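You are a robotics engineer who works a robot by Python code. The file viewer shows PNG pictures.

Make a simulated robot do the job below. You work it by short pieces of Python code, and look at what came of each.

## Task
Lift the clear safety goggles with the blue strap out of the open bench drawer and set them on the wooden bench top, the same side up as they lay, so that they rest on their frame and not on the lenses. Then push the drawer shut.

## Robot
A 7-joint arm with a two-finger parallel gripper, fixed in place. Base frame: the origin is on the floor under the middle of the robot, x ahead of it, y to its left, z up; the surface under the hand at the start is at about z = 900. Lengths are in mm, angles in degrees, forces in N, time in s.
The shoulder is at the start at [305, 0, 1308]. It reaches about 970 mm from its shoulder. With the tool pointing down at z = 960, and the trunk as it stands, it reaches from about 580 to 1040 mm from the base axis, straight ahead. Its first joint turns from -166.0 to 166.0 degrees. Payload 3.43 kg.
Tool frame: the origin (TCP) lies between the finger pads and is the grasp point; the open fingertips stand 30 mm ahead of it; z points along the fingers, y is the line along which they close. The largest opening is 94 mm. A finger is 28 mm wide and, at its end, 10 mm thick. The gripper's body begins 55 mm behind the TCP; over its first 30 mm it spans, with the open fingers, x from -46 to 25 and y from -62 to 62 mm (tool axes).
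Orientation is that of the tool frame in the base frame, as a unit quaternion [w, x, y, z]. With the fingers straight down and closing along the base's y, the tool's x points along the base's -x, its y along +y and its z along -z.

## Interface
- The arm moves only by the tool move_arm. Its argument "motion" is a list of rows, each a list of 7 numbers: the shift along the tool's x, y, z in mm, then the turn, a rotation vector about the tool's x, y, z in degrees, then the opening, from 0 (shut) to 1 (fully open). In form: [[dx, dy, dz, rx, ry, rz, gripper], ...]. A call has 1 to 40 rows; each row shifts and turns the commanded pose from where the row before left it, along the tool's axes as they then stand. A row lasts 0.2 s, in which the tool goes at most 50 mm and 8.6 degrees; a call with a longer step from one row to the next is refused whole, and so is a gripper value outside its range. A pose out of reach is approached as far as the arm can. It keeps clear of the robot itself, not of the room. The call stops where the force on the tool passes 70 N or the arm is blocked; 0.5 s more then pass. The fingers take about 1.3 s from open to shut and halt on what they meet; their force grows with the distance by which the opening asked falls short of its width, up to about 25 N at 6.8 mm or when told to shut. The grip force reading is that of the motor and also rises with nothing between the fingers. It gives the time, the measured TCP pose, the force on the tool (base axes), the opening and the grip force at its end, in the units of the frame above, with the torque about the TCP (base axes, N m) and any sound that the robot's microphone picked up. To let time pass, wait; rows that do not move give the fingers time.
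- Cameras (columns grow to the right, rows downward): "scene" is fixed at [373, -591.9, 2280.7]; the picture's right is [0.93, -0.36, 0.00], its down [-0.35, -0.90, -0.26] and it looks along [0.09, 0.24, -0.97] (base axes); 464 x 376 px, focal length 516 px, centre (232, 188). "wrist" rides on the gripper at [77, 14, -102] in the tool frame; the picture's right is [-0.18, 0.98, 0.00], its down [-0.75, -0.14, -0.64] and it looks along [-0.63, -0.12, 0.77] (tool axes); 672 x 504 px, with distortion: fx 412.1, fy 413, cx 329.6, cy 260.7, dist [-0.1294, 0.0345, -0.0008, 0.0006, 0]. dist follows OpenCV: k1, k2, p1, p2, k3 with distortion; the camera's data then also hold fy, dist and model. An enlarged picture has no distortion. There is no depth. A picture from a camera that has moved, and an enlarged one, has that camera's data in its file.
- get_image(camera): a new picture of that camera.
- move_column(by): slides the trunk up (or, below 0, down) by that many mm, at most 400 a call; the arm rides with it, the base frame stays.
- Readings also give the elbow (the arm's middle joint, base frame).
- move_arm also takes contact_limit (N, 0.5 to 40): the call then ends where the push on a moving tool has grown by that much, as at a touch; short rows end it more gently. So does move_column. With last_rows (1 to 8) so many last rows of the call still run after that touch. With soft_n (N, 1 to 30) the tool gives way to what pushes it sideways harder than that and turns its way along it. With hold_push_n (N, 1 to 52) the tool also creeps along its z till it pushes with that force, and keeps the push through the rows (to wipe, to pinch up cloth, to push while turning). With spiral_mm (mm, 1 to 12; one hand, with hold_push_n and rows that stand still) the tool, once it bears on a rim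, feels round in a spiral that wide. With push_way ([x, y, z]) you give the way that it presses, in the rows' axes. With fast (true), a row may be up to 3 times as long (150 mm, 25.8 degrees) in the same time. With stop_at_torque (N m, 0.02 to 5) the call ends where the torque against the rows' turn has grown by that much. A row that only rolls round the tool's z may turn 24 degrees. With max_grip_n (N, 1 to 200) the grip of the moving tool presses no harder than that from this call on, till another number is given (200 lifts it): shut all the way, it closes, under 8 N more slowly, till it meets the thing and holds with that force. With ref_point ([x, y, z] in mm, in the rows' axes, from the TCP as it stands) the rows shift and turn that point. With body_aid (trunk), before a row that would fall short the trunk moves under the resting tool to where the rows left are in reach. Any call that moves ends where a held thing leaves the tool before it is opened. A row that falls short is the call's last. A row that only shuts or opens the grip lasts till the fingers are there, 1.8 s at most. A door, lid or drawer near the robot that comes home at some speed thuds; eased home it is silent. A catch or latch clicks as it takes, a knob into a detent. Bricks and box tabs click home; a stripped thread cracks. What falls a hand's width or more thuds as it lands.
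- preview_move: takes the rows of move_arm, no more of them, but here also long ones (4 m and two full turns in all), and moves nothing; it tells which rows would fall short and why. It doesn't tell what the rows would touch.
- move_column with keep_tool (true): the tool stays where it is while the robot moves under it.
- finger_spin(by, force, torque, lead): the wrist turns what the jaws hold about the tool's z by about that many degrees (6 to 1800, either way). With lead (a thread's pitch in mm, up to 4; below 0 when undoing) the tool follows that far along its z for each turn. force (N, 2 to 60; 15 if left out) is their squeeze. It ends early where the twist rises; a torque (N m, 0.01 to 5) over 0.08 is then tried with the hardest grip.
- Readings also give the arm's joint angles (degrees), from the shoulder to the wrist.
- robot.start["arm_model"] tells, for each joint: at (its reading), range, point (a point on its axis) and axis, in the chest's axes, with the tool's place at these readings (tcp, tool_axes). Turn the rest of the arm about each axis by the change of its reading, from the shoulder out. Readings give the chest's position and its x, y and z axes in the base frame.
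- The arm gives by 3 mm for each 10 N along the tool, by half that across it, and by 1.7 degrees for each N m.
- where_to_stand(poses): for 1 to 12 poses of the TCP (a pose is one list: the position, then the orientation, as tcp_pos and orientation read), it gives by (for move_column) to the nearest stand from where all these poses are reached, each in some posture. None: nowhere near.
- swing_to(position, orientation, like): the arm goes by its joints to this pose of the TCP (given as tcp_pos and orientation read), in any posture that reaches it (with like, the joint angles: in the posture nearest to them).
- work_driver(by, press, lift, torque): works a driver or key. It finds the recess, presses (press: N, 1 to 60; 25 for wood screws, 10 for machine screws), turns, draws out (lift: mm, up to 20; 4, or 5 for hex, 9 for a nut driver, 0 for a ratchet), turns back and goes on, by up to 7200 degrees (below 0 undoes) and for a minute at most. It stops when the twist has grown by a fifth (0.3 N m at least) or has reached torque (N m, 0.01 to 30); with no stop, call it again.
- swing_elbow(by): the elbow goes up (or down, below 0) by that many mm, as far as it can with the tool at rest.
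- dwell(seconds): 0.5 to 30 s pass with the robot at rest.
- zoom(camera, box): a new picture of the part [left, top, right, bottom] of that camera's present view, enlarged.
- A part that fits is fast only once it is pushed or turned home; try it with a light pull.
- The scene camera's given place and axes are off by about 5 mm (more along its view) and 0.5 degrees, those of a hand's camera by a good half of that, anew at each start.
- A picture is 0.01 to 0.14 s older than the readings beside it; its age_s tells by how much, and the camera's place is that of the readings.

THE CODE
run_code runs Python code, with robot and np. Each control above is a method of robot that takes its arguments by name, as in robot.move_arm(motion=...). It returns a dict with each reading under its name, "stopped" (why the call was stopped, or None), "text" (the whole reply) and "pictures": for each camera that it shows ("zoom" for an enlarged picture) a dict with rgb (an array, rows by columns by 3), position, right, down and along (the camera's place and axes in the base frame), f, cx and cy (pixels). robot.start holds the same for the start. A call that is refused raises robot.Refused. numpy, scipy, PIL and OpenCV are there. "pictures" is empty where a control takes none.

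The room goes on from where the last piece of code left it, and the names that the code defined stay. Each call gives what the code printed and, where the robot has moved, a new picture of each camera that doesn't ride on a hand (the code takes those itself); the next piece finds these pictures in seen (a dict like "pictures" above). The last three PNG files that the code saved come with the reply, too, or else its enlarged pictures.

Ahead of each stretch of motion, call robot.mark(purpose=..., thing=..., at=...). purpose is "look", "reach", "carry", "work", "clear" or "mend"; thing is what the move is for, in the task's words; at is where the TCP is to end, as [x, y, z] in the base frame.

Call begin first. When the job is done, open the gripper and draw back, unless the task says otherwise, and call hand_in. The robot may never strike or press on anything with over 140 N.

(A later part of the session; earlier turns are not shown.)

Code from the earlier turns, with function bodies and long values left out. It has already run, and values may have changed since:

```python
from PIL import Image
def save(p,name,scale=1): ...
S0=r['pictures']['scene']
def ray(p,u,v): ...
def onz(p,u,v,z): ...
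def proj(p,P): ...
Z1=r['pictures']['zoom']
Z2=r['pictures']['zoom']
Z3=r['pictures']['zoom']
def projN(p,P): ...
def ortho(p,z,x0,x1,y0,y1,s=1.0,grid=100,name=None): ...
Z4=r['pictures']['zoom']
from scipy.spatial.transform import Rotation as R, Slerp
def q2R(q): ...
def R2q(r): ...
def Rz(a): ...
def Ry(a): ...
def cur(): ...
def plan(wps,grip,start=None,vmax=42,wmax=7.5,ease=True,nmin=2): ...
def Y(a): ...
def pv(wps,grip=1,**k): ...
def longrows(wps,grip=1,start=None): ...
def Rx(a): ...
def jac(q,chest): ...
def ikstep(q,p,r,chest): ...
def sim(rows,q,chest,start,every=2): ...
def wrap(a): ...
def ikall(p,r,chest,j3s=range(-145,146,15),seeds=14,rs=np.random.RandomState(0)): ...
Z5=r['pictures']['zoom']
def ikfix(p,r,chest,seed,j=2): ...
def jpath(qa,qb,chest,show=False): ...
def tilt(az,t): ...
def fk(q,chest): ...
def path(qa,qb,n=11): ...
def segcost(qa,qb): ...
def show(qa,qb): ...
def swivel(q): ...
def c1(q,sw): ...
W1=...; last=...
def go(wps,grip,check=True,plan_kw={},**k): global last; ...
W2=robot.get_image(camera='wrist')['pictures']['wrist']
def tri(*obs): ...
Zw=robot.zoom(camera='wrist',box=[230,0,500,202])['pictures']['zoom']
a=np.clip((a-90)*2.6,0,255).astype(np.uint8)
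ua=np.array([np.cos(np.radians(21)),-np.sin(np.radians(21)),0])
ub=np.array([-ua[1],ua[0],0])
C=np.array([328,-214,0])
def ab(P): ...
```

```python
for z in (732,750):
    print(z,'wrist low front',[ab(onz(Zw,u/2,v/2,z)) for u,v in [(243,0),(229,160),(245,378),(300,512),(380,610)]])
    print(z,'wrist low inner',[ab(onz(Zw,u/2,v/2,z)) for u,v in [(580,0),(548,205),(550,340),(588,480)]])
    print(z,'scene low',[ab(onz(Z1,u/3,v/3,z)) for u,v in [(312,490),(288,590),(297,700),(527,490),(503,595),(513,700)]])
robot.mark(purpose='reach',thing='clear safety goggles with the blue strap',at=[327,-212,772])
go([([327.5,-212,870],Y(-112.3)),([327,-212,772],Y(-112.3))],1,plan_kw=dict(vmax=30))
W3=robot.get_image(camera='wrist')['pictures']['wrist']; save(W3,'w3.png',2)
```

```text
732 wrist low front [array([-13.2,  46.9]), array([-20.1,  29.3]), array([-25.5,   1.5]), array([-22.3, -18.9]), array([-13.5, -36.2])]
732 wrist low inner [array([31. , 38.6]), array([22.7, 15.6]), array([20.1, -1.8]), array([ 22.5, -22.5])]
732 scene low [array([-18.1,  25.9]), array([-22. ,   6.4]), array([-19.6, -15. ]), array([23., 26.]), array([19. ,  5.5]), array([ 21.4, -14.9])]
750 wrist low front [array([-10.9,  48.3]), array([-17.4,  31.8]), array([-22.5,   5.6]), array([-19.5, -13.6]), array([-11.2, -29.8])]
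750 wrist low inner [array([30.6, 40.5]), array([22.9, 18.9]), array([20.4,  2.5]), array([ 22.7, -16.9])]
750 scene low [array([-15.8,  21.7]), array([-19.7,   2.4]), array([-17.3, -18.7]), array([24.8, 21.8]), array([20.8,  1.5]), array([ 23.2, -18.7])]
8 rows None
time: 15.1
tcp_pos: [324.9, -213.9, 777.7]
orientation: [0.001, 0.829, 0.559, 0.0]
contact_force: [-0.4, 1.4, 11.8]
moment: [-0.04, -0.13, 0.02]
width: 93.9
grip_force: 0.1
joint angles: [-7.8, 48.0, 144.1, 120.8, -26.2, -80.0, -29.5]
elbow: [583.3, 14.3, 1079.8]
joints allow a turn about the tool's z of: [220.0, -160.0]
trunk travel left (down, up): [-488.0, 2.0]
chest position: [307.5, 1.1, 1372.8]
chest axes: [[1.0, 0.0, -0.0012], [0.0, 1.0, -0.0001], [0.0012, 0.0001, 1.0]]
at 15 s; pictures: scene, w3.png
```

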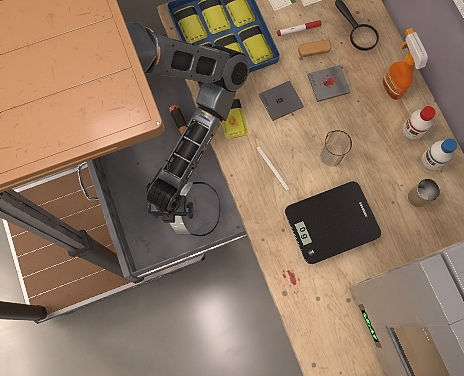

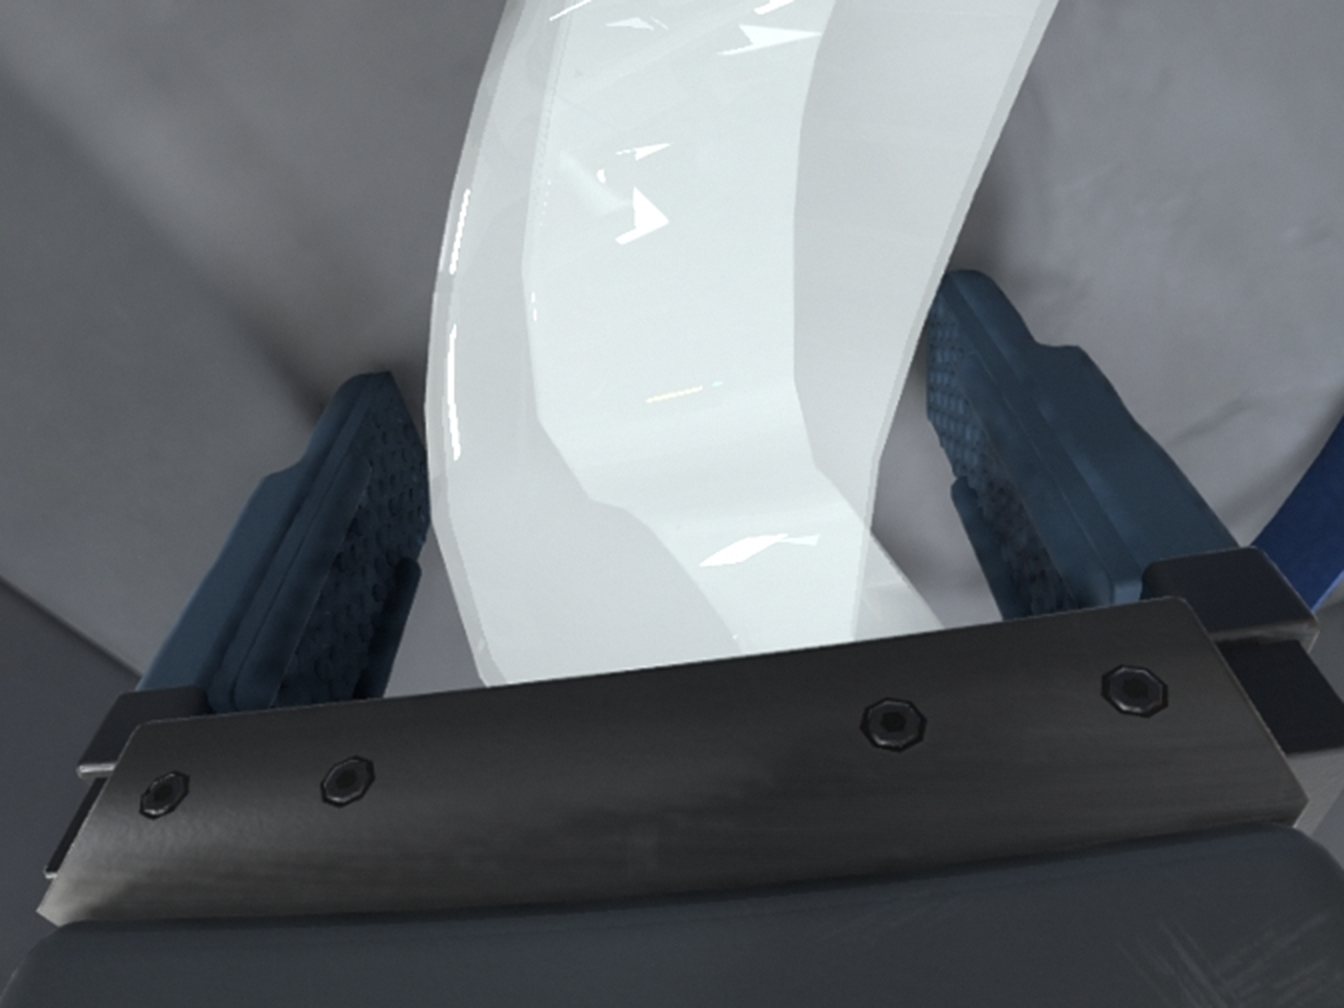

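```python
print('floor scuff',tri((W2,822/2,80/2),(W3,1250/2,235/2)), 'scratch end',tri((W2,835/2,250/2),(W3,1172/2,440/2)))
for z in (795,803,811,820):
    print(z,'W3 front',[ab(onz(W3,u/2,v/2,z)) for u,v in [(503,0),(458,170),(425,400),(434,515),(482,680)]],'inner',[ab(onz(W3,u/2,v/2,z)) for u,v in [(1057,0),(950,260),(880,462),(866,620)]])
    print(z,'W2 front',[ab(onz(Zw,u/2,v/2,z)) for u,v in [(183,0),(166,130),(160,260),(192,503),(262,690)]],'inner',[ab(onz(Zw,u/2,v/2,z)) for u,v in [(580,0),(548,205),(552,340),(553,447),(606,647)]])
for z in (740,748,756):
    print(z,'W3 low',[ab(onz(W3,u/2,v/2,z)) for u,v in [(522,265),(540,420),(592,497),(795,220),(795,380),(815,465)]])
print(ab(np.array(last['tcp_pos'])))
```

```text
floor scuff (array([ 397.4, -210.9,  799.4]), 19.5) scratch end (array([ 386.8, -265.5,  771.5]), 33.4)
795 W3 front [array([-2.1, 70.2]), array([-11.1,  56.6]), array([-24.1,  32. ]), array([-29.6,  15. ]), array([-34.9, -18.6])] inner [array([47.1, 61. ]), array([37.1, 37.3]), array([28.5, 11.9]), array([ 25.6, -16.8])]
795 W2 front [array([-11.5,  53.1]), array([-16.7,  42.1]), array([-21.2,  29.9]), array([-25.2,   3.3]), array([-23. , -21.3])] inner [array([29.7, 45.4]), array([23.2, 27.2]), array([21.3, 13.3]), array([19.5,  1.6]), array([ 22.1, -24. ])]
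803 W3 front [array([-0.6, 70.8]), array([-8.7, 58.5]), array([-20.5,  36.2]), array([-25.4,  20.9]), array([-30.2,  -9.5])] inner [array([43.9, 62.5]), array([34.8, 41.1]), array([27.1, 18.1]), array([24.5, -7.8])]
803 W2 front [array([-10.3,  53.7]), array([-15.3,  43. ]), array([-19.6,  31.3]), array([-23.6,   5.6]), array([-21.4, -18.2])] inner [array([29.5, 46.3]), array([23.2, 28.6]), array([21.4, 15.3]), array([19.7,  3.9]), array([ 22.2, -20.8])]
811 W3 front [array([ 0.9, 71.4]), array([-6.3, 60.4]), array([-16.9,  40.5]), array([-21.3,  26.8]), array([-25.6,  -0.4])] inner [array([40.7, 64. ]), array([32.5, 44.8]), array([25.6, 24.3]), array([23.3,  1.1])]
811 W2 front [array([-9.1, 54.3]), array([-14.,  44.]), array([-18.1,  32.6]), array([-21.9,   7.8]), array([-19.8, -15.1])] inner [array([29.4, 47.1]), array([23.3, 30.1]), array([21.6, 17.2]), array([19.8,  6.2]), array([ 22.3, -17.6])]
820 W3 front [array([ 2.6, 72.1]), array([-3.7, 62.5]), array([-12.8,  45.3]), array([-16.6,  33.5]), array([-20.3,   9.9])] inner [array([37. , 65.7]), array([30., 49.]), array([24. , 31.3]), array([22. , 11.2])]
820 W2 front [array([-7.7, 55. ]), array([-12.4,  45.1]), array([-16.4,  34.2]), array([-20. ,  10.4]), array([-18. , -11.7])] inner [array([29.2, 48.1]), array([23.4, 31.8]), array([21.7, 19.4]), array([20. ,  8.8]), array([ 22.4, -14.1])]
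740 W3 low [array([-21.7,  25.2]), array([-27.9,  -6.6]), array([-22.6, -27.7]), array([26.2, 23.6]), array([22.9, -7.7]), array([ 25. , -28.7])]
748 W3 low [array([-19.7,  28.2]), array([-25.5,  -1.8]), array([-20.5, -21.6]), array([25.5, 26.7]), array([22.3, -2.8]), array([ 24.3, -22.6])]
756 W3 low [array([-17.7,  31.1]), array([-23.1,   3. ]), array([-18.4, -15.6]), array([24.7, 29.7]), array([21.8,  2. ]), array([ 23.6, -16.5])]
[-2.9 -1. ]
at 15 s; pictures: none, as the robot has not moved
```

```python
cmd=(np.array([325.6,-213.8,774.6]),q2R(last['orientation']))
def go(wps,grip,check=True,plan_kw={},extra=[],gripfn=None,**k):
    global last,cmd
    rows=plan(wps,grip,start=cmd,**plan_kw)
    if gripfn:
        for i,r_ in enumerate(rows): r_[6]=float(gripfn(i,len(rows)))
    rows+=extra
    if check:
        t=robot.preview_move(motion=rows)['text']
        if not t.startswith('every row'): print('NOT MOVED',len(rows),t); return None
    last=robot.move_arm(motion=rows,**k); print(len(rows),'rows',last['stopped']); print(last['text'])
    cmd=(np.array(wps[-1][0],float),wps[-1][1]) if last['stopped'] is None else cur()
    return last
GP=C+0.5*ua+9.5*ub+[0,0,788]; RGp=tilt(68,3)*Y(-112); print(GP)
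robot.mark(purpose='reach',thing='clear safety goggles with the blue strap',at=[float(x) for x in GP])
go([([326.5,-212,783],Y(-112)),(GP,RGp)],1,plan_kw=dict(vmax=10,ease=False),extra=[[0,0,0,0,0,0,0]],max_grip_n=12)
W4=robot.get_image(camera='wrist')['pictures']['wrist']; save(W4,'w4.png',1.5)
```

```text
[ 331.9 -205.3  788. ]
3 rows None
time: 19.5
tcp_pos: [331.9, -204.8, 786.6]
orientation: [-0.018, 0.831, 0.556, 0.022]
contact_force: [-0.1, 0.5, 3.7]
moment: [-0.18, 0.03, -0.06]
width: 48.3
grip_force: 11.9
joint angles: [-7.3, 48.9, 143.2, 122.1, -28.9, -83.5, -29.2]
elbow: [587.0, 11.8, 1082.9]
joints allow a turn about the tool's z of: [220.0, -160.0]
trunk travel left (down, up): [-488.0, 2.0]
chest position: [307.6, 0.9, 1372.6]
chest axes: [[1.0, 0.0, -0.0013], [0.0, 1.0, 0.0], [0.0013, 0.0, 1.0]]
at 20 s; pictures: scene, w4.png
```

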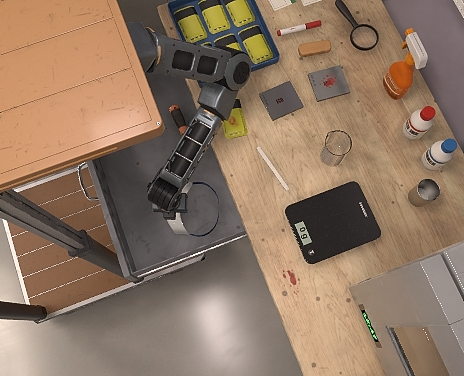

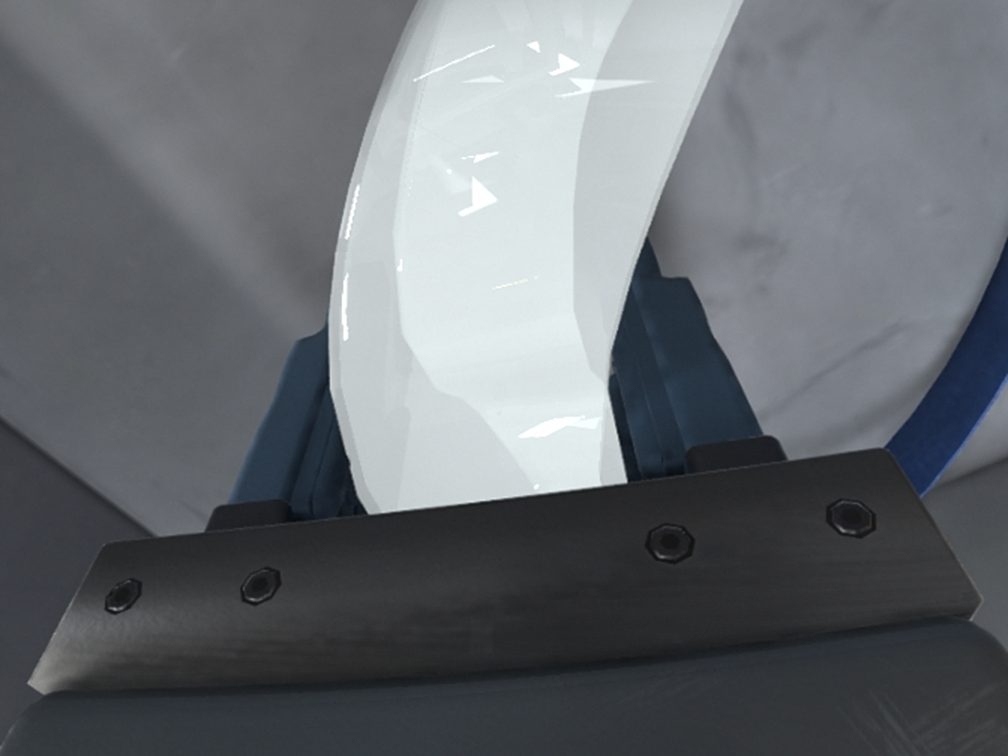

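```python
pts=[(315,107),(235,175),(180,272),(167,362),(172,440),(197,507),(250,597),(305,665),(445,669),(545,691),(620,678),(690,625),(735,555),(757,460),(762,380),(750,280),(715,195),(660,140),(590,108),(530,101),(468,108)]
OUT=np.array([onz(Z1,u/2,v/2,790) for u,v in pts])
ctr=(onz(Z1,250/3,535/3,820)+onz(Z1,472/3,525/3,820))/2
OUT=OUT[:,:2]-ctr[:2]; print(ctr,OUT.min(0),OUT.max(0))
for d in (-20,0,22):
    o=Rz(d).apply(np.c_[OUT,np.zeros(len(OUT))]); print(d,o.min(0),o.max(0))
robot.mark(purpose='carry',thing='clear safety goggles with the blue strap',at=[545,-645,939])
go([([332,-207,880],RGp),([334,-245,960],RGp),([352,-310,1003],RGp),([470,-530,1008],RGp),([535,-640,985],RGp)],0,plan_kw=dict(vmax=38))
W5=robot.get_image(camera='wrist')['pictures']['wrist']; save(W5,'w5.png',2)
Z7=robot.zoom(camera='scene',box=[260,240,420,376])['pictures']['zoom']; save(Z7,'z7.png',2)
```

```text
[ 329.2 -216.7  820. ] [ -26.5 -114.4] [137.5  66.8]
-20 [ -39.9 -131.2    0. ] [129.8  48.5   0. ]
0 [ -26.5 -114.4    0. ] [137.5  66.8   0. ]
22 [-23.9 -85.4   0. ] [140.   80.4   0. ]
19 rows None
time: 24.5
tcp_pos: [535.2, -641.9, 980.9]
orientation: [-0.017, 0.83, 0.557, 0.022]
contact_force: [0.3, -0.8, -0.8]
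moment: [0.01, 0.02, -0.02]
width: 48.2
grip_force: 11.4
joint angles: [44.7, 71.8, 86.9, 53.8, -72.8, -84.9, 13.0]
elbow: [548.0, -299.5, 1253.6]
joints allow a turn about the tool's z of: [160.0, -190.0]
trunk travel left (down, up): [-488.0, 2.0]
chest position: [306.5, -1.3, 1372.4]
chest axes: [[1.0, 0.0, -0.0014], [0.0, 1.0, 0.001], [0.0014, -0.001, 1.0]]
at 25 s; pictures: scene, w5.png, z7.png
```

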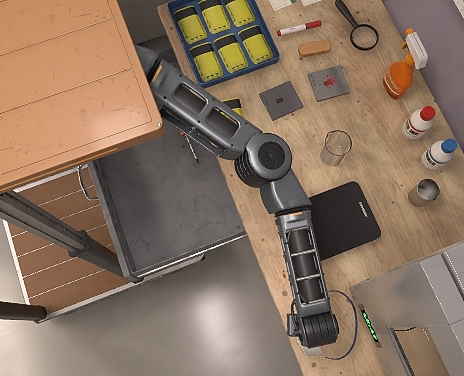

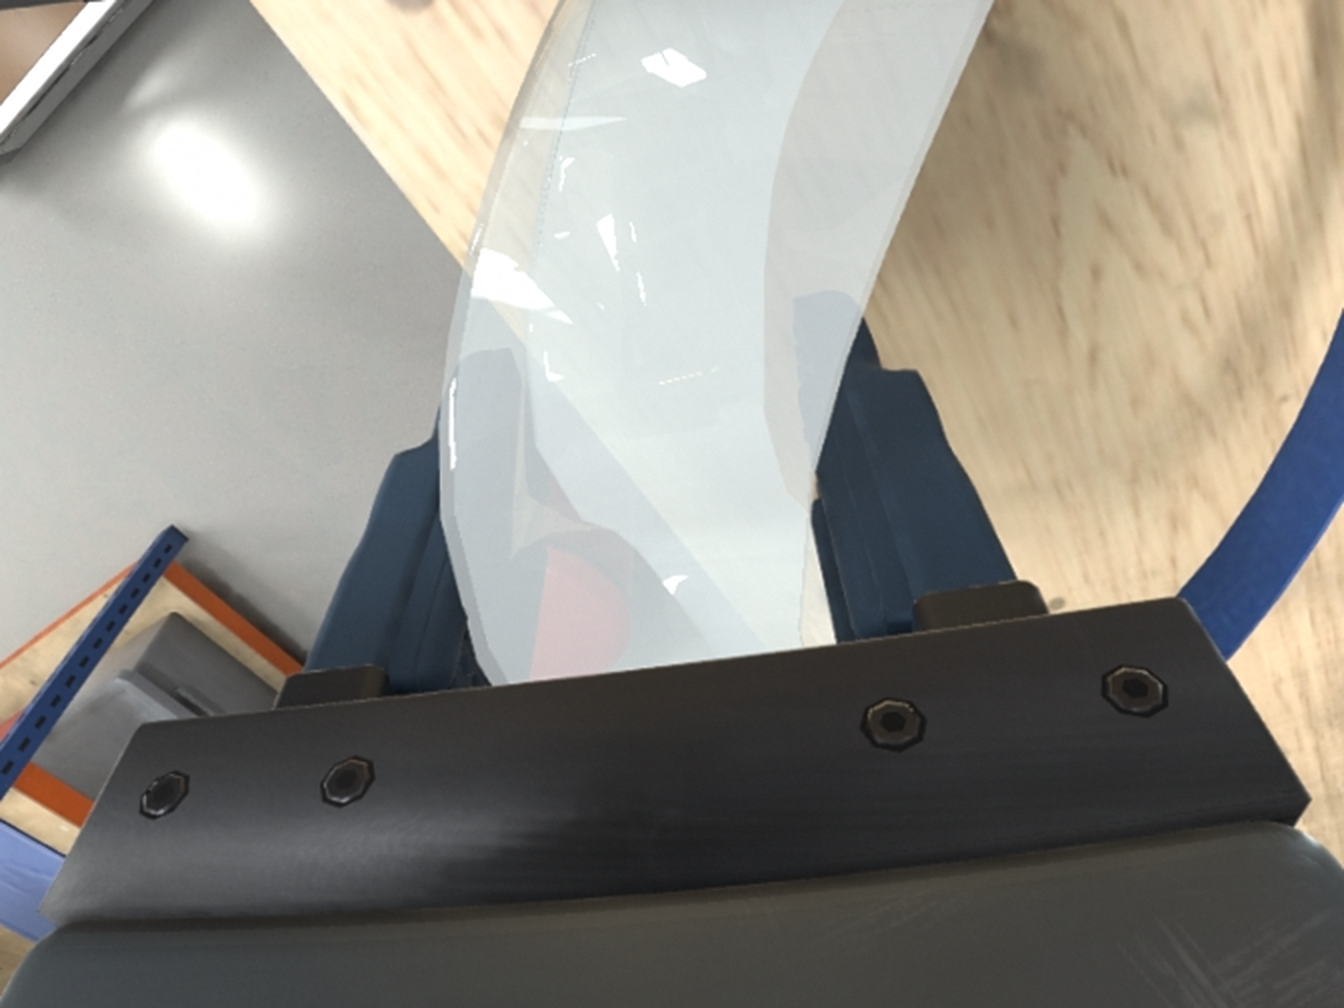

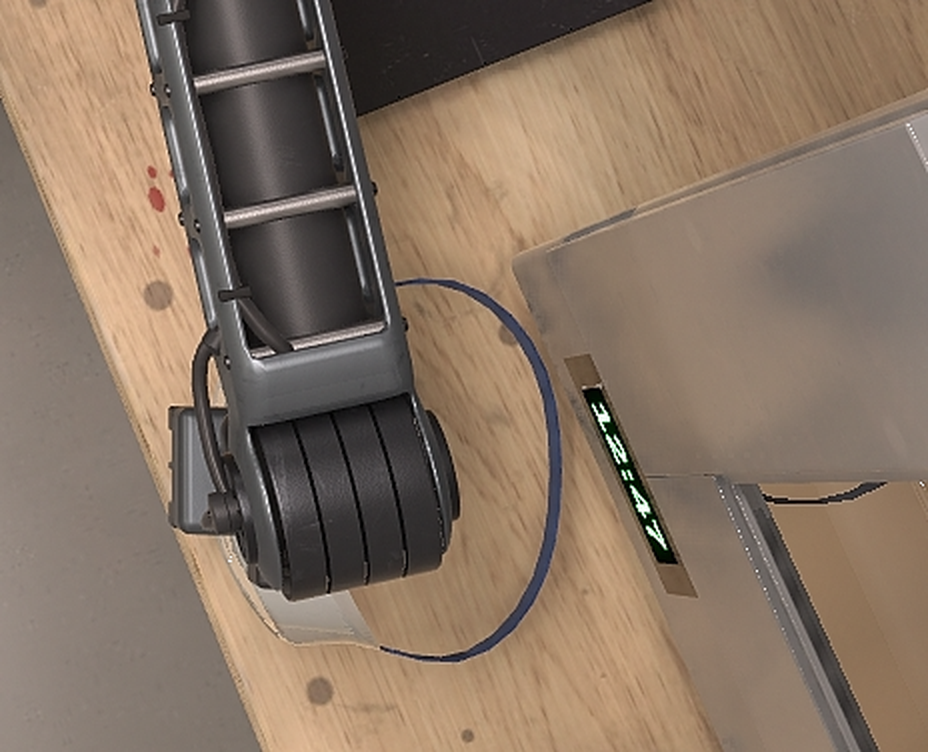

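```python
for z in (895,900,905):
    print(z,'edge wrist',onz(W5,250/2,2/2,z),onz(W5,460/2,262/2,z),'edge scene',onz(Z7,190/2,560/2,z),'machine',onz(Z7,513/2,262/2,z),onz(Z7,640/2,590/2,z))
print('dot',tri((W5,1057/2,603/2),(Z7,468/2,736/2)))
print('rod end',tri((W1,137,165),(S0,720/2.5,474/2.5)))
print('dot W1',tri((W1,30,330),(Z4,108/2,92/2)))
print('strap',[onz(Z7,u/2,v/2,982) for u,v in [(500,305),(535,350),(556,410)]],'frame',[onz(Z7,u/2,v/2,995) for u,v in [(227,555),(250,600),(285,640)]])
```

```text
895 edge wrist [ 497.1 -539.6  895. ] [ 497.8 -609.1  895. ] edge scene [ 498.4 -685.   895. ] machine [ 694.9 -614.   895. ] [ 688.4 -771.9  895. ]
900 edge wrist [ 499.2 -540.7  900. ] [ 499.9 -608.3  900. ] edge scene [ 498.  -684.6  900. ] machine [ 693.7 -613.9  900. ] [ 687.2 -771.2  900. ]
905 edge wrist [ 501.3 -541.7  905. ] [ 501.9 -607.6  905. ] edge scene [ 497.5 -684.3  905. ] machine [ 692.6 -613.8  905. ] [ 686.1 -770.6  905. ]
dot (array([ 587.9, -802.7,  889.4]), 1.4)
rod end (array([ 647.1, -309.2,  891.6]), 1.0)
dot W1 (array([ 560.4, -402.2,  916. ]), 57.8)
strap [array([ 661.5, -627.8,  982. ]), array([ 668. , -651.2,  982. ]), array([ 666. , -678.2,  982. ])] frame [array([ 505.1, -682. ,  995. ]), array([ 507.1, -702.7,  995. ]), array([ 514.8, -723.2,  995. ])]
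at 25 s; pictures: none, as the robot has not moved
```

```python
robot.mark(purpose='carry',thing='clear safety goggles with the blue strap',at=[545,-642,936])
rows=plan([([545,-641,953],RGp)],0,start=cmd,vmax=12,ease=False)+plan([([545,-641,925],RGp)],0,start=(np.array([545,-641,953.]),RGp),vmax=2,ease=False)
print(robot.preview_move(motion=rows)['text'])
last=robot.move_arm(motion=rows,contact_limit=2.5); print(last['stopped']); print(last['text'])
W6=robot.get_image(camera='wrist')['pictures']['wrist']; save(W6,'w6.png',1.5)
```

```text
every row is in reach
stopped in row 9: the force on the tool changed by as much as was asked; the commanded pose now lies on the row's line, as far along as the tool got
time: 27.6
tcp_pos: [544.9, -642.7, 940.8]
orientation: [-0.016, 0.83, 0.557, 0.022]
contact_force: [0.4, -0.1, 0.4]
moment: [-0.03, 0.01, 0.06]
width: 48.2
grip_force: 12.1
joint angles: [46.8, 69.0, 86.7, 47.2, -71.3, -81.3, 16.9]
elbow: [536.1, -299.3, 1229.5]
joints allow a turn about the tool's z of: [150.0, -190.0]
trunk travel left (down, up): [-488.0, 2.0]
chest position: [306.4, -1.2, 1372.4]
chest axes: [[1.0, 0.0, -0.0014], [0.0, 1.0, 0.0009], [0.0014, -0.0009, 1.0]]
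stopped in row 9: the force on the tool changed by as much as was asked; the commanded pose now lies on the row's line, as far along as the tool got
at 28 s; pictures: scene, w6.png
```

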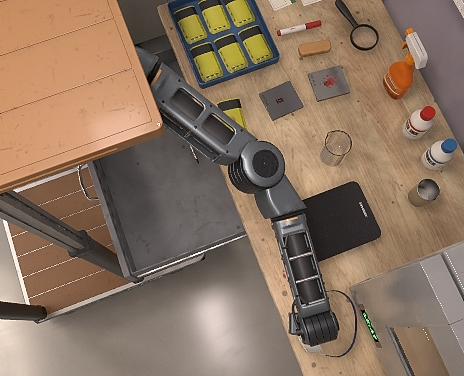

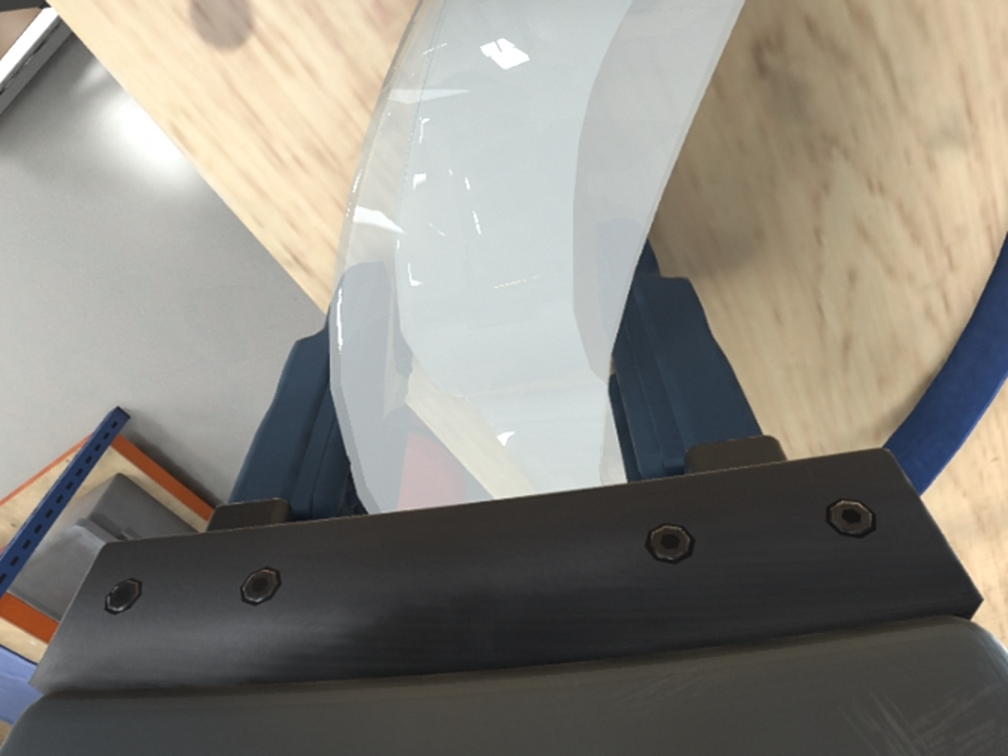

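```python
print('knot',tri((W5,1050/2,100/2),(W6,770/1.5,55/1.5)),tri((W5,1195/2,113/2),(W6,965/1.5,137/1.5)))
for z in (840,850,860,870):
    print(z,'front inner top',onz(W2,1,215,z),onz(W2,97,291,z),onz(Z2,170,43,z),onz(Z2,260,310,z),'outer',onz(W2,18,252,z),onz(Z2,243,314,z))
    print('    side top',onz(W2,430,279,z),onz(Z3,200,167,z))
S1=robot.get_image(camera='scene')['pictures']['scene']
Z8=robot.zoom(camera='scene',box=[60,150,135,212])['pictures']['zoom']; save(Z8,'z8.png',2)
Z9=robot.zoom(camera='scene',box=[105,250,165,300])['pictures']['zoom']; save(Z9,'z9.png',2)
Z10=robot.zoom(camera='scene',box=[110,0,200,75])['pictures']['zoom']; a=np.clip(Z10['rgb'].astype(float)*1.8,0,255).astype(np.uint8); Image.fromarray(a).resize((928,752),Image.LANCZOS).save('z10.png')
```

```text
knot (array([ 491.3, -470.2, 1394.1]), 2.8) (array([ 648.7, -655.4,  922. ]), 2.4)
840 front inner top [ 140.3 -159.8  840. ] [ 141.2 -234.6  840. ] [155.3 -63.  840. ] [ 157.6 -369.7  840. ] outer [ 122.7 -182.7  840. ] [ 140.  -367.4  840. ]
    side top [ 338.6 -342.9  840. ] [ 329.7 -368.5  840. ]
850 front inner top [ 152.5 -159.6  850. ] [ 153.3 -230.6  850. ] [156.8 -66.7 850. ] [ 159.1 -371.3  850. ] outer [ 135.7 -181.3  850. ] [ 141.6 -368.9  850. ]
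    side top [ 340.6 -333.3  850. ] [ 330. -370.  850.]
860 front inner top [ 164.6 -159.4  860. ] [ 165.4 -226.6  860. ] [158.4 -70.4 860. ] [ 160.6 -372.8  860. ] outer [ 148.7 -180.   860. ] [ 143.3 -370.5  860. ]
    side top [ 342.6 -323.7  860. ] [ 330.3 -371.6  860. ]
870 front inner top [ 176.7 -159.3  870. ] [ 177.5 -222.6  870. ] [159.9 -74.1 870. ] [ 162.1 -374.4  870. ] outer [ 161.8 -178.6  870. ] [ 144.9 -372.   870. ]
    side top [ 344.5 -314.2  870. ] [ 330.6 -373.1  870. ]
at 28 s; pictures: z8.png, z9.png, z10.png
```

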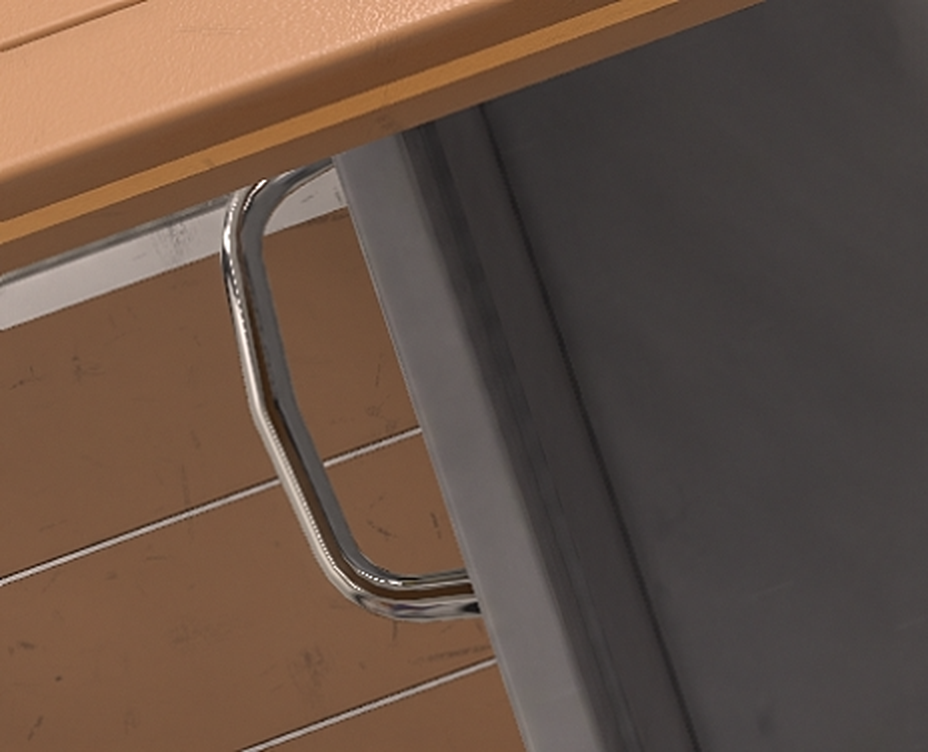

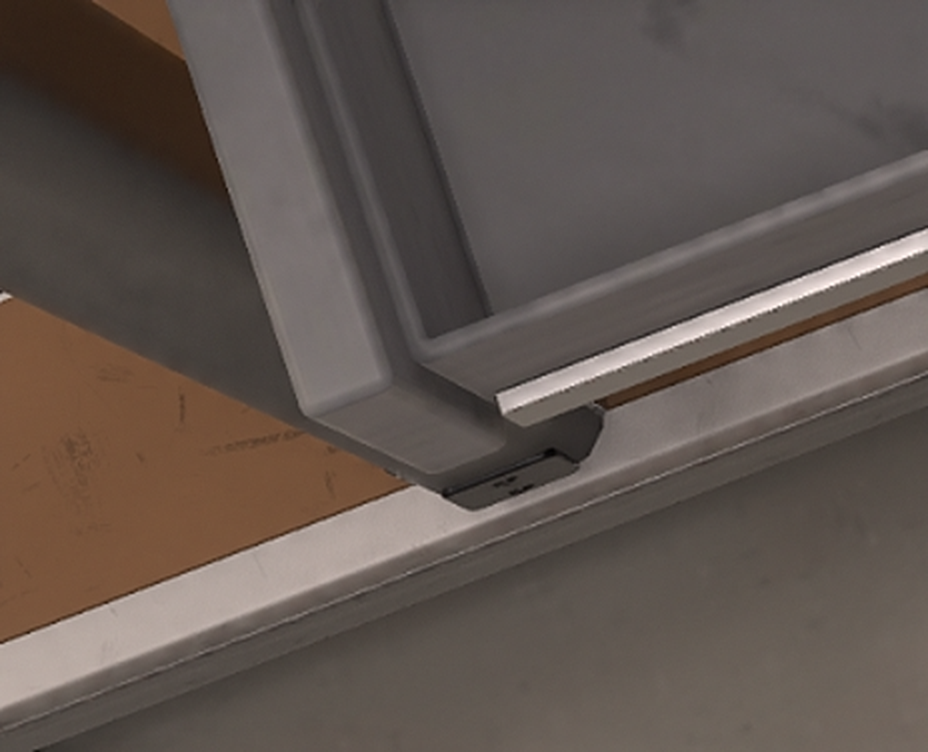

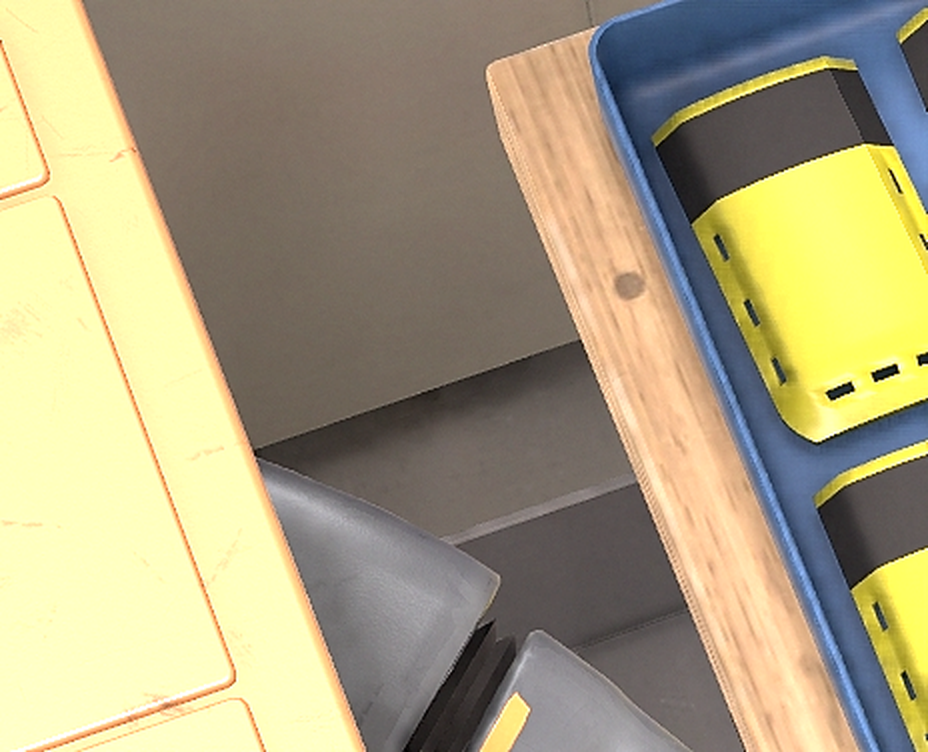

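```python
top=onz(Z9,303/2,413/2,858); print('panel top corner',top,[ (z,onz(Z9,430/2,473/2,z)) for z in (720,735,750)])
print('handle',[onz(Z8,u/2,v/2,797) for u,v in [(222,245),(250,412),(335,585),(480,612)]])
for z in (120,150,180,210):
    print(z,'deck L',onz(Z8,100/2,292/2,z),'deck R',onz(Z9,200/2,565/2,z),'post',onz(Z9,470/2,508/2,z),onz(Z9,578/2,465/2,z))
print('post collar',[(z,onz(Z5,355/2,383/2,z),onz(Z5,445/2,350/2,z),onz(Z5,425/2,250/2,z)) for z in (850,900,950,1000)])
cmd=(np.array([545,-641,941.5]),RGp)
def tipw(tip,r): return (np.array(tip,float)-30*r.apply([0,0,1]),r)
RA=tilt(0,25)*Y(-165); RB=tilt(27,50)*Y(-155)
def mix(a,b_,s): return Slerp([0,1],R.concatenate([a,b_]))(s)
way=[([545,-641,1020],RGp),([480,-560,1030],Y(-115)),([330,-320,990],tilt(0,6)*Y(-135)),([205,-170,935],tilt(0,16)*Y(-155)),tipw([105,-150,885],RA),tipw([115,-150,795],RA)]
push=[tipw([140,-150,795],RA),tipw([270,-150,795],mix(RA,RB,.5)),tipw([400,-150,795],RB),tipw([530,-150,795],RB)]
print(robot.preview_move(motion=longrows(way+push,0,start=cmd))['text'])
q,st=sim(plan(way,1,start=cmd),last['joint angles'],np.array(last['chest position']),cmd,3)
q,st=sim(plan(push,1,start=st),q,np.array(last['chest position']),st,2)
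```

```text
panel top corner [ 143.  -371.8  858. ] [(720, array([ 140.6, -370.6,  720. ])), (735, array([ 142.9, -372.7,  735. ])), (750, array([ 145.1, -374.9,  750. ]))]
handle [array([100. ,  -9.1, 797. ]), array([ 94.2, -52.7, 797. ]), array([ 101. , -102.1,  797. ]), array([ 132. , -121.2,  797. ])]
120 deck L [-70.6 255.5 120. ] deck R [ -15.3 -286.7  120. ] post [  58.6 -298.5  120. ] [  89.9 -298.   120. ]
150 deck L [-64.5 243.7 150. ] deck R [  -9.9 -291.   150. ] post [  62.9 -302.5  150. ] [  93.9 -302.1  150. ]
180 deck L [-58.3 232.  180. ] deck R [  -4.5 -295.2  180. ] post [  67.3 -306.6  180. ] [  97.8 -306.2  180. ]
210 deck L [-52.1 220.2 210. ] deck R [   0.9 -299.4  210. ] post [  71.7 -310.7  210. ] [ 101.7 -310.2  210. ]
post collar [(850, array([  21.2, -262.7,  850. ]), array([  72.9, -262.9,  850. ]), array([  78.8, -205.1,  850. ])), (900, array([  33.5, -274.2,  900. ]), array([  83.4, -274.4,  900. ]), array([  89.1, -218.6,  900. ])), (950, array([  45.8, -285.7,  950. ]), array([  93.9, -285.9,  950. ]), array([  99.4, -232.1,  950. ])), (1000, array([  58.1, -297.2, 1000. ]), array([ 104.4, -297.4, 1000. ]), array([ 109.7, -245.7, 1000. ]))]
would fall short: row 5 (row 5: the arm would meet the robot's body; short by 28.0 mm and 3.0 degrees; another posture of the arm reaches the last pose; with body_aid the robot looks for a place from which the rows are in reach)
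3 [ 545. -641. 1020.] [ 43.  74.  85.  56. -73. -88.  13.] elbow [ 561. -295. 1266.] 
6 [ 475. -553. 1030.] [ 30.  70.  88.  90. -70. -91.  -3.] elbow [ 615. -223. 1240.] 
9 [ 415. -457. 1020.] [ 23.  68.  96. 112. -66. -95. -11.] elbow [ 633. -180. 1219.] 
12 [ 357. -359.  999.] [ 19.  65. 106. 129. -59. -99. -19.] elbow [ 634. -155. 1197.] 
15 [ 293. -263.  974.] [  24.   62.  119.  141.  -49. -105.  -28.] elbow [ 607. -172. 1166.] 
18 [ 221. -178.  940.] [  38.   52.  130.  142.  -41. -114.  -37.] elbow [ 525. -213. 1109.] 
21 [ 102. -151.  919.] [  66.   37.  114.  126.  -43. -128.  -36.] elbow [ 367. -225. 1042.] LIM
24 [  99. -150.  839.] [  67.   37.  120.  114.  -38. -117.  -32.] elbow [ 364. -222. 1040.] LIM
25 [ 102. -150.  822.] [  66.   37.  122.  112.  -37. -114.  -31.] elbow [ 366. -221. 1040.] 
2 [ 143. -150.  822.] [  59.   40.  128.  116.  -39. -113.  -32.] elbow [ 401. -225. 1051.] 
4 [ 224. -154.  820.] [  49.   46.  135.  117.  -45. -113.  -31.] elbow [ 460. -224. 1074.] 
6 [ 306. -158.  817.] [  42.   52.  141.  116.  -50. -112.  -28.] elbow [ 511. -218. 1102.] 
8 [ 387. -160.  814.] [  36.   58.  145.  112.  -54. -110.  -23.] elbow [ 554. -208. 1132.] 
10 [ 469. -160.  814.] [  30.   66.  151.  113.  -51. -102.  -17.] elbow [ 602. -192. 1177.] LIM
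12 [ 510. -160.  814.] [ 27.  69. 153. 112. -50. -98. -14.] elbow [ 621. -183. 1198.] LIM
at 28 s; pictures: scene
```

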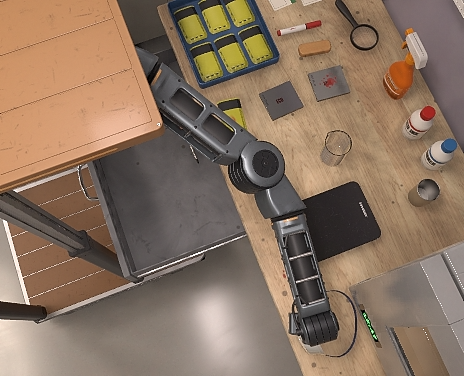

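```python
ch=np.array([307.5,1,1372.5])
def box(x0,x1,y0,y1,z0,z1,n=7):
    g=np.meshgrid(np.linspace(x0,x1,n),np.linspace(y0,y1,n),np.linspace(z0,z1,2*n)); return np.stack([a.ravel() for a in g],1)
HAND=np.vstack([box(-14,14,-10,10,10,30),box(-14,14,-24,24,-55,10),box(-46,25,-62,62,-85,-55),box(-46,40,-62,62,-130,-85),box(30,98,-10,38,-135,-88)])
def maxtip(r,tz):
    H=r.apply(HAND-[0,0,30])+[0,0,tz]; m=(H[:,2]>858)&(H[:,2]<904)
    return H[H[:,2]<858,0].max()-H[m,0].max()
def margin(tip,r):
    p,_=tipw(tip,r); best=(-99,None); seed=[0,50,140,115,-40,-105,-20]
    for j1 in range(-10,100,8):
        seed[0]=j1; q,c=ikfix(p,r,ch,seed,j=0)
        if c<1:
            m=min(147-q[2],115-abs(q[5]),147-q[3])
            if m>best[0]: best=(round(m,1),j1)
    return best
for ty in (-150,-190):
  for tl in (50,58):
    for az in (20,30):
        r=tilt(az,tl)*Y(-180+az)
        print(ty,tl,az,[margin([x,ty,780],r) for x in (420,480,530)],'recess ok',[[round(maxtip(tilt(az,tl)*Y(-180+az+ro),tz)) for tz in (765,785)] for ro in (-15,0,15,30,60,90)])
for z in (858,865,870): print(z,onz(W2,1280/2,452/2,z),onz(W2,1280/2,460/2,z))
print(onz(W2,1280/2,385/2,900))
a=Image.fromarray(W2['rgb']).crop((400,150,672,330)).resize((1360,900),Image.LANCZOS); a.save('w2c.png')
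```

```text
-150 50 20 [(np.float64(0.3), 30), (np.float64(-0.8), 14), (np.float64(-0.3), -2)] recess ok [[31, 46], [38, 37], [40, 30], [26, 26], [25, 25], [19, 19]]
-150 50 30 [(np.float64(3.1), 30), (np.float64(0.8), 22), (np.float64(1.9), 6)] recess ok [[20, 35], [30, 24], [28, 19], [17, 17], [20, 13], [11, 11]]
-150 58 20 [(np.float64(-1.3), 38), (np.float64(-3.0), 30), (np.float64(-1.9), 14)] recess ok [[41, 53], [48, 56], [57, 40], [42, 37], [38, 35], [31, 31]]
-150 58 30 [(np.float64(2.4), 38), (np.float64(0.2), 30), (np.float64(-0.4), 22)] recess ok [[28, 41], [39, 42], [45, 28], [31, 26], [34, 25], [23, 23]]
-190 50 20 [(np.float64(3.6), 38), (np.float64(2.6), 22), (np.float64(3.3), 14)] recess ok [[31, 46], [38, 37], [40, 30], [26, 26], [25, 25], [19, 19]]
-190 50 30 [(np.float64(5.8), 38), (np.float64(3.5), 30), (np.float64(4.2), 14)] recess ok [[20, 35], [30, 24], [28, 19], [17, 17], [20, 13], [11, 11]]
-190 58 20 [(np.float64(2.9), 46), (np.float64(-0.5), 30), (np.float64(1.0), 22)] recess ok [[41, 53], [48, 56], [57, 40], [42, 37], [38, 35], [31, 31]]
-190 58 30 [(np.float64(4.8), 46), (np.float64(2.0), 38), (np.float64(1.6), 30)] recess ok [[28, 41], [39, 42], [45, 28], [31, 26], [34, 25], [23, 23]]
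858 [ 460.6 -352.9  858. ] [ 460.4 -356.   858. ]
865 [ 457.3 -345.1  865. ] [ 457.1 -348.1  865. ]
870 [ 455.  -339.6  870. ] [ 454.7 -342.4  870. ]
[ 442.3 -288.1  900. ]
at 28 s; pictures: w2c.png
```

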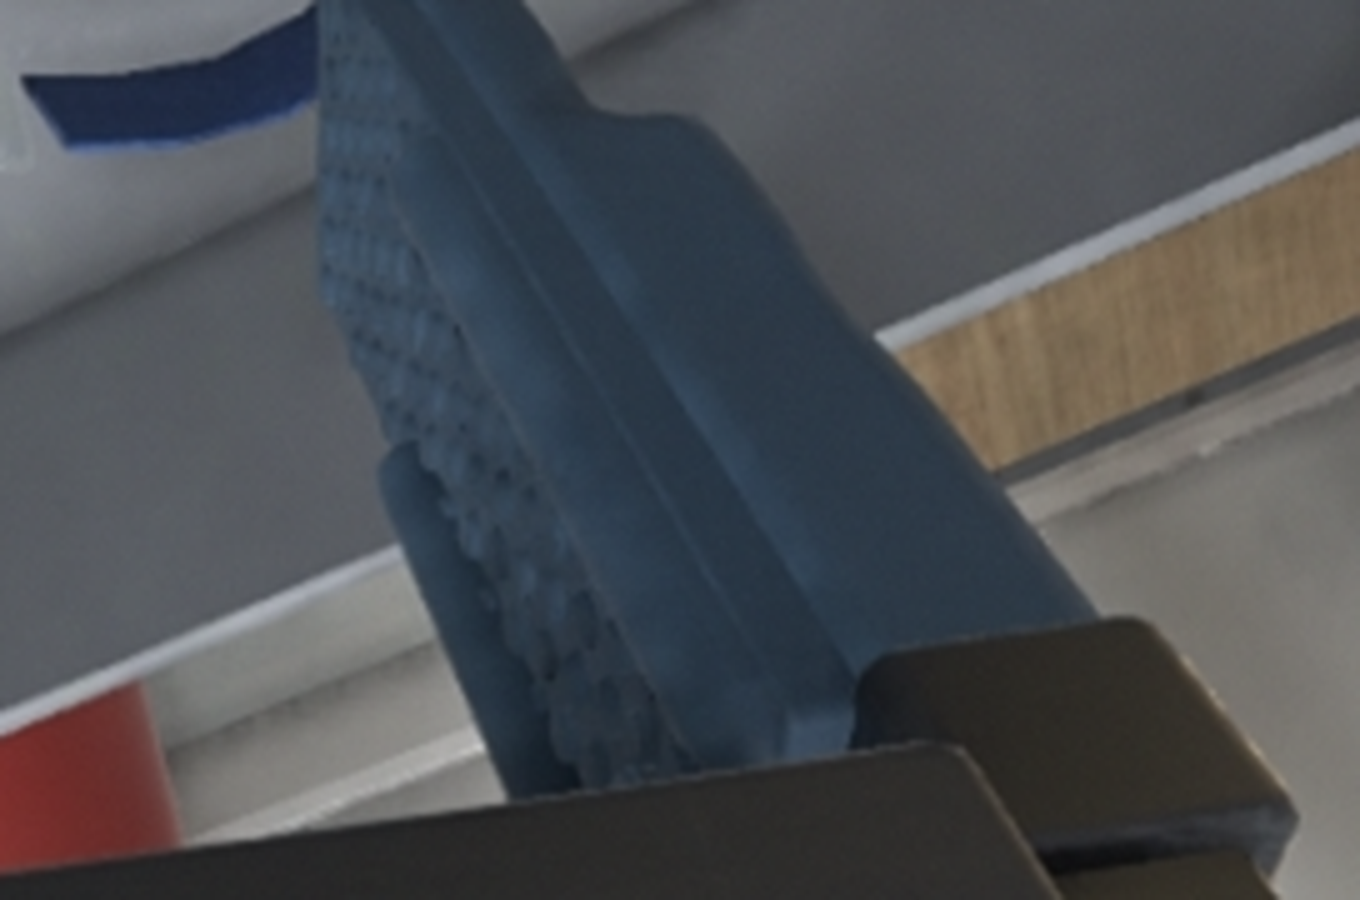

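```python
ARM=np.vstack([HAND,box(-42,42,-42,42,-250,-130)])
def boxd(H,lo,hi): return np.linalg.norm(np.maximum(np.maximum(np.array(lo)-H,H-np.array(hi)),0),axis=1).min()
def clear(tip,r,back=22):
    H=r.apply(ARM-[0,0,30])+tip; nf=len(box(0,1,0,1,0,1))
    H[:,0]+=142-H[:nf,0].max()
    panel=boxd(H[2*nf:],[142,-372,735],[500,270,858]); fing=142-H[nf:2*nf,0].max()
    post=min(boxd(H-[d,0,0],[20,-280,0],[88,-210,1500]) for d in (0,back))
    handle=boxd(H,[94,-122,790],[142,20,805])
    return round(panel),round(fing),round(post),round(handle)
res=[]
for ty in (-170,-185):
  for tz in (795,):
    for az in (-25,-35,-45):
      for tl in (30,36,42):
        for yw in (-150,-165,-180,-200):
            r=tilt(az,tl)*Y(yw); c=clear(np.array([130,ty,tz]),r)
            if c[0]>=12 and c[2]>=12 and c[1]>=1: print(ty,tz,az,tl,yw,c,margin([110,ty,tz],r),margin([110,ty,875],r))
print([[round(maxtip(tilt(20,tl)*Y(yw),795)) for yw in (-190,-180,-172,-160)] for tl in (50,54)])
```

```text
-170 795 -35 42 -200 (19, 5, 12, 10) (np.float64(-2.5), 94) (np.float64(-10.1), 94)
-170 795 -45 36 -180 (20, 7, 15, 13) (np.float64(5.0), 94) (np.float64(-2.4), 94)
-170 795 -45 42 -150 (33, 5, 12, 8) (np.float64(-2.9), 94) (np.float64(-11.2), 94)
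-170 795 -45 42 -165 (33, 8, 14, 10) (np.float64(-2.9), 94) (np.float64(-11.2), 94)
-170 795 -45 42 -180 (24, 8, 20, 9) (np.float64(-2.9), 94) (np.float64(-11.2), 94)
[[50, 52, 43, 37], [49, 54, 52, 41]]
at 28 s; pictures: none, as the robot has not moved
```

```python
def mk(ty,tz,RA,RB):
    way=[([545,-641,1022],RGp),([480,-560,1032],Y(-118)),([335,-320,990],tilt(0,4)*Y(-145)),([215,-180,935],mix(Y(-165),RA,.55)),tipw([116,ty,886],RA),tipw([116,ty,tz],RA)]
    push=[tipw([135,ty,tz],RA),tipw([280,ty,tz],mix(RA,RB,.55)),tipw([410,ty,tz],RB),tipw([535,ty,tz],RB)]
    return way,push
for ty,tz,RA,RB in [(-170,795,tilt(-45,36)*Y(-180),tilt(24,50)*Y(-180)),(-162,797,tilt(-40,32)*Y(-180),tilt(26,48)*Y(-180)),(-170,797,tilt(-40,32)*Y(-180),tilt(24,48)*Y(-180))]:
    way,push=mk(ty,tz,RA,RB)
    print(ty,clear(np.array([130,ty,tz]),RA),round(maxtip(RB,tz)),robot.preview_move(motion=longrows(way+push,0,start=cmd))['text'])
    print('  ',robot.preview_move(motion=plan(way,0,start=cmd)+longrows(push,0,start=way[-1]))['text'])
```

```text
-170 (20, 7, 15, 13) 44 would fall short: row 5 (row 5: the arm would meet the robot's body; short by 16.0 mm and 2.0 degrees; another posture of the arm reaches the last pose; with body_aid the robot looks for a place from which the rows are in reach)
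   would fall short: row 21, 22, 23 (row 21: the arm would meet the robot's body; short by 5.0 mm and 1.0 degrees; another posture of the arm reaches the last pose; with body_aid the robot looks for a place from which the rows are in reach)
-162 (21, 7, 15, 9) 46 would fall short: row 5 (row 5: the arm would meet the robot's body; short by 6.0 mm and 1.0 degrees; another posture of the arm reaches the last pose; with body_aid the robot looks for a place from which the rows are in reach)
   would fall short: row 21 (row 21: the arm would meet the robot's body; short by 6.0 mm and 1.0 degrees; another posture of the arm reaches the last pose; with body_aid the robot looks for a place from which the rows are in reach)
-170 (21, 7, 7, 17) 46 would fall short: row 5 (row 5: the arm would meet the robot's body; short by 7.0 mm and 1.0 degrees; another posture of the arm reaches the last pose; with body_aid the robot looks for a place from which the rows are in reach)
   would fall short: row 21 (row 21: the arm would meet the robot's body; short by 7.0 mm and 1.0 degrees; another posture of the arm reaches the last pose; with body_aid the robot looks for a place from which the rows are in reach)
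at 28 s; pictures: scene
```

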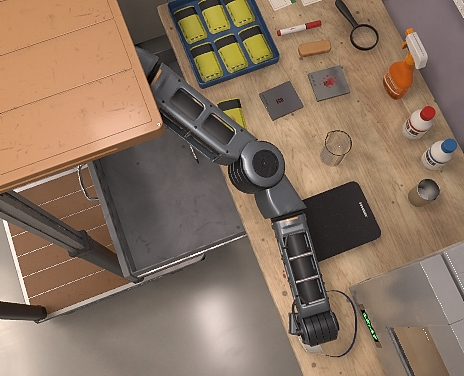

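```python
ty,tz,RA,RB=-162,797,tilt(-42,32)*Y(-180),tilt(26,48)*Y(-180)
def mk():
    way=[([545,-641,1022],RGp),([480,-560,1032],Y(-118)),([335,-320,990],tilt(0,3)*Y(-145)),([215,-182,935],mix(Y(-165),RA,.4)),tipw([119,ty+16,886],mix(Y(-180),RA,.72)),tipw([118,ty,tz],RA)]
    push=[tipw([135,ty,tz],RA),tipw([280,ty,tz],mix(RA,RB,.55)),tipw([410,ty,tz],RB),tipw([535,ty,tz],RB)]
    return way,push
way,push=mk()
rows=plan(way,0,start=cmd)
print(len(rows),robot.preview_move(motion=rows+longrows(push,0,start=way[-1]))['text'])
p,r=cmd
for i,row in enumerate(rows):
    p=p+r.apply(row[:3]); r=r*R.from_rotvec(np.radians(row[3:6])); H=r.apply(ARM)+p
    print(i+1,p.round(),'panel',round(boxd(H,[142,-372,735],[500,270,860])),'post',round(boxd(H,[20,-280,0],[88,-210,1500])),'handle',round(boxd(H,[94,-122,790],[142,20,805])))
```

```text
25 every row is in reach
1 [ 545. -641.  959.] panel 264 post 513 handle 629
2 [ 545. -641.  991.] panel 274 post 513 handle 640
3 [ 545. -641. 1021.] panel 286 post 513 handle 652
4 [ 534. -628. 1027.] panel 277 post 497 handle 638
5 [ 505. -593. 1031.] panel 247 post 454 handle 598
6 [ 478. -557. 1032.] panel 220 post 413 handle 559
7 [ 457. -526. 1031.] panel 196 post 381 handle 526
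8 [ 438. -494. 1027.] panel 172 post 346 handle 493
9 [ 419. -461. 1022.] panel 150 post 308 handle 460
10 [ 401. -428. 1016.] panel 132 post 272 handle 426
11 [ 383. -395. 1009.] panel 119 post 238 handle 391
12 [ 364. -363. 1001.] panel 110 post 206 handle 356
13 [ 344. -333.  993.] panel 102 post 178 handle 320
14 [ 323. -303.  985.] panel 94 post 154 handle 285
15 [ 301. -273.  975.] panel 83 post 132 handle 248
16 [ 278. -243.  962.] panel 70 post 106 handle 212
17 [ 254. -215.  950.] panel 58 post 88 handle 176
18 [ 229. -192.  939.] panel 47 post 65 handle 143
19 [ 197. -172.  931.] panel 38 post 38 handle 114
20 [ 154. -153.  926.] panel 32 post 9 handle 92
21 [ 118. -140.  919.] panel 32 post 20 handle 82
22 [ 109. -138.  905.] panel 22 post 25 handle 68
23 [ 107. -142.  871.] panel 11 post 24 handle 37
24 [ 106. -147.  839.] panel 11 post 20 handle 14
25 [ 106. -151.  822.] panel 10 post 17 handle 9
at 28 s; pictures: scene
```

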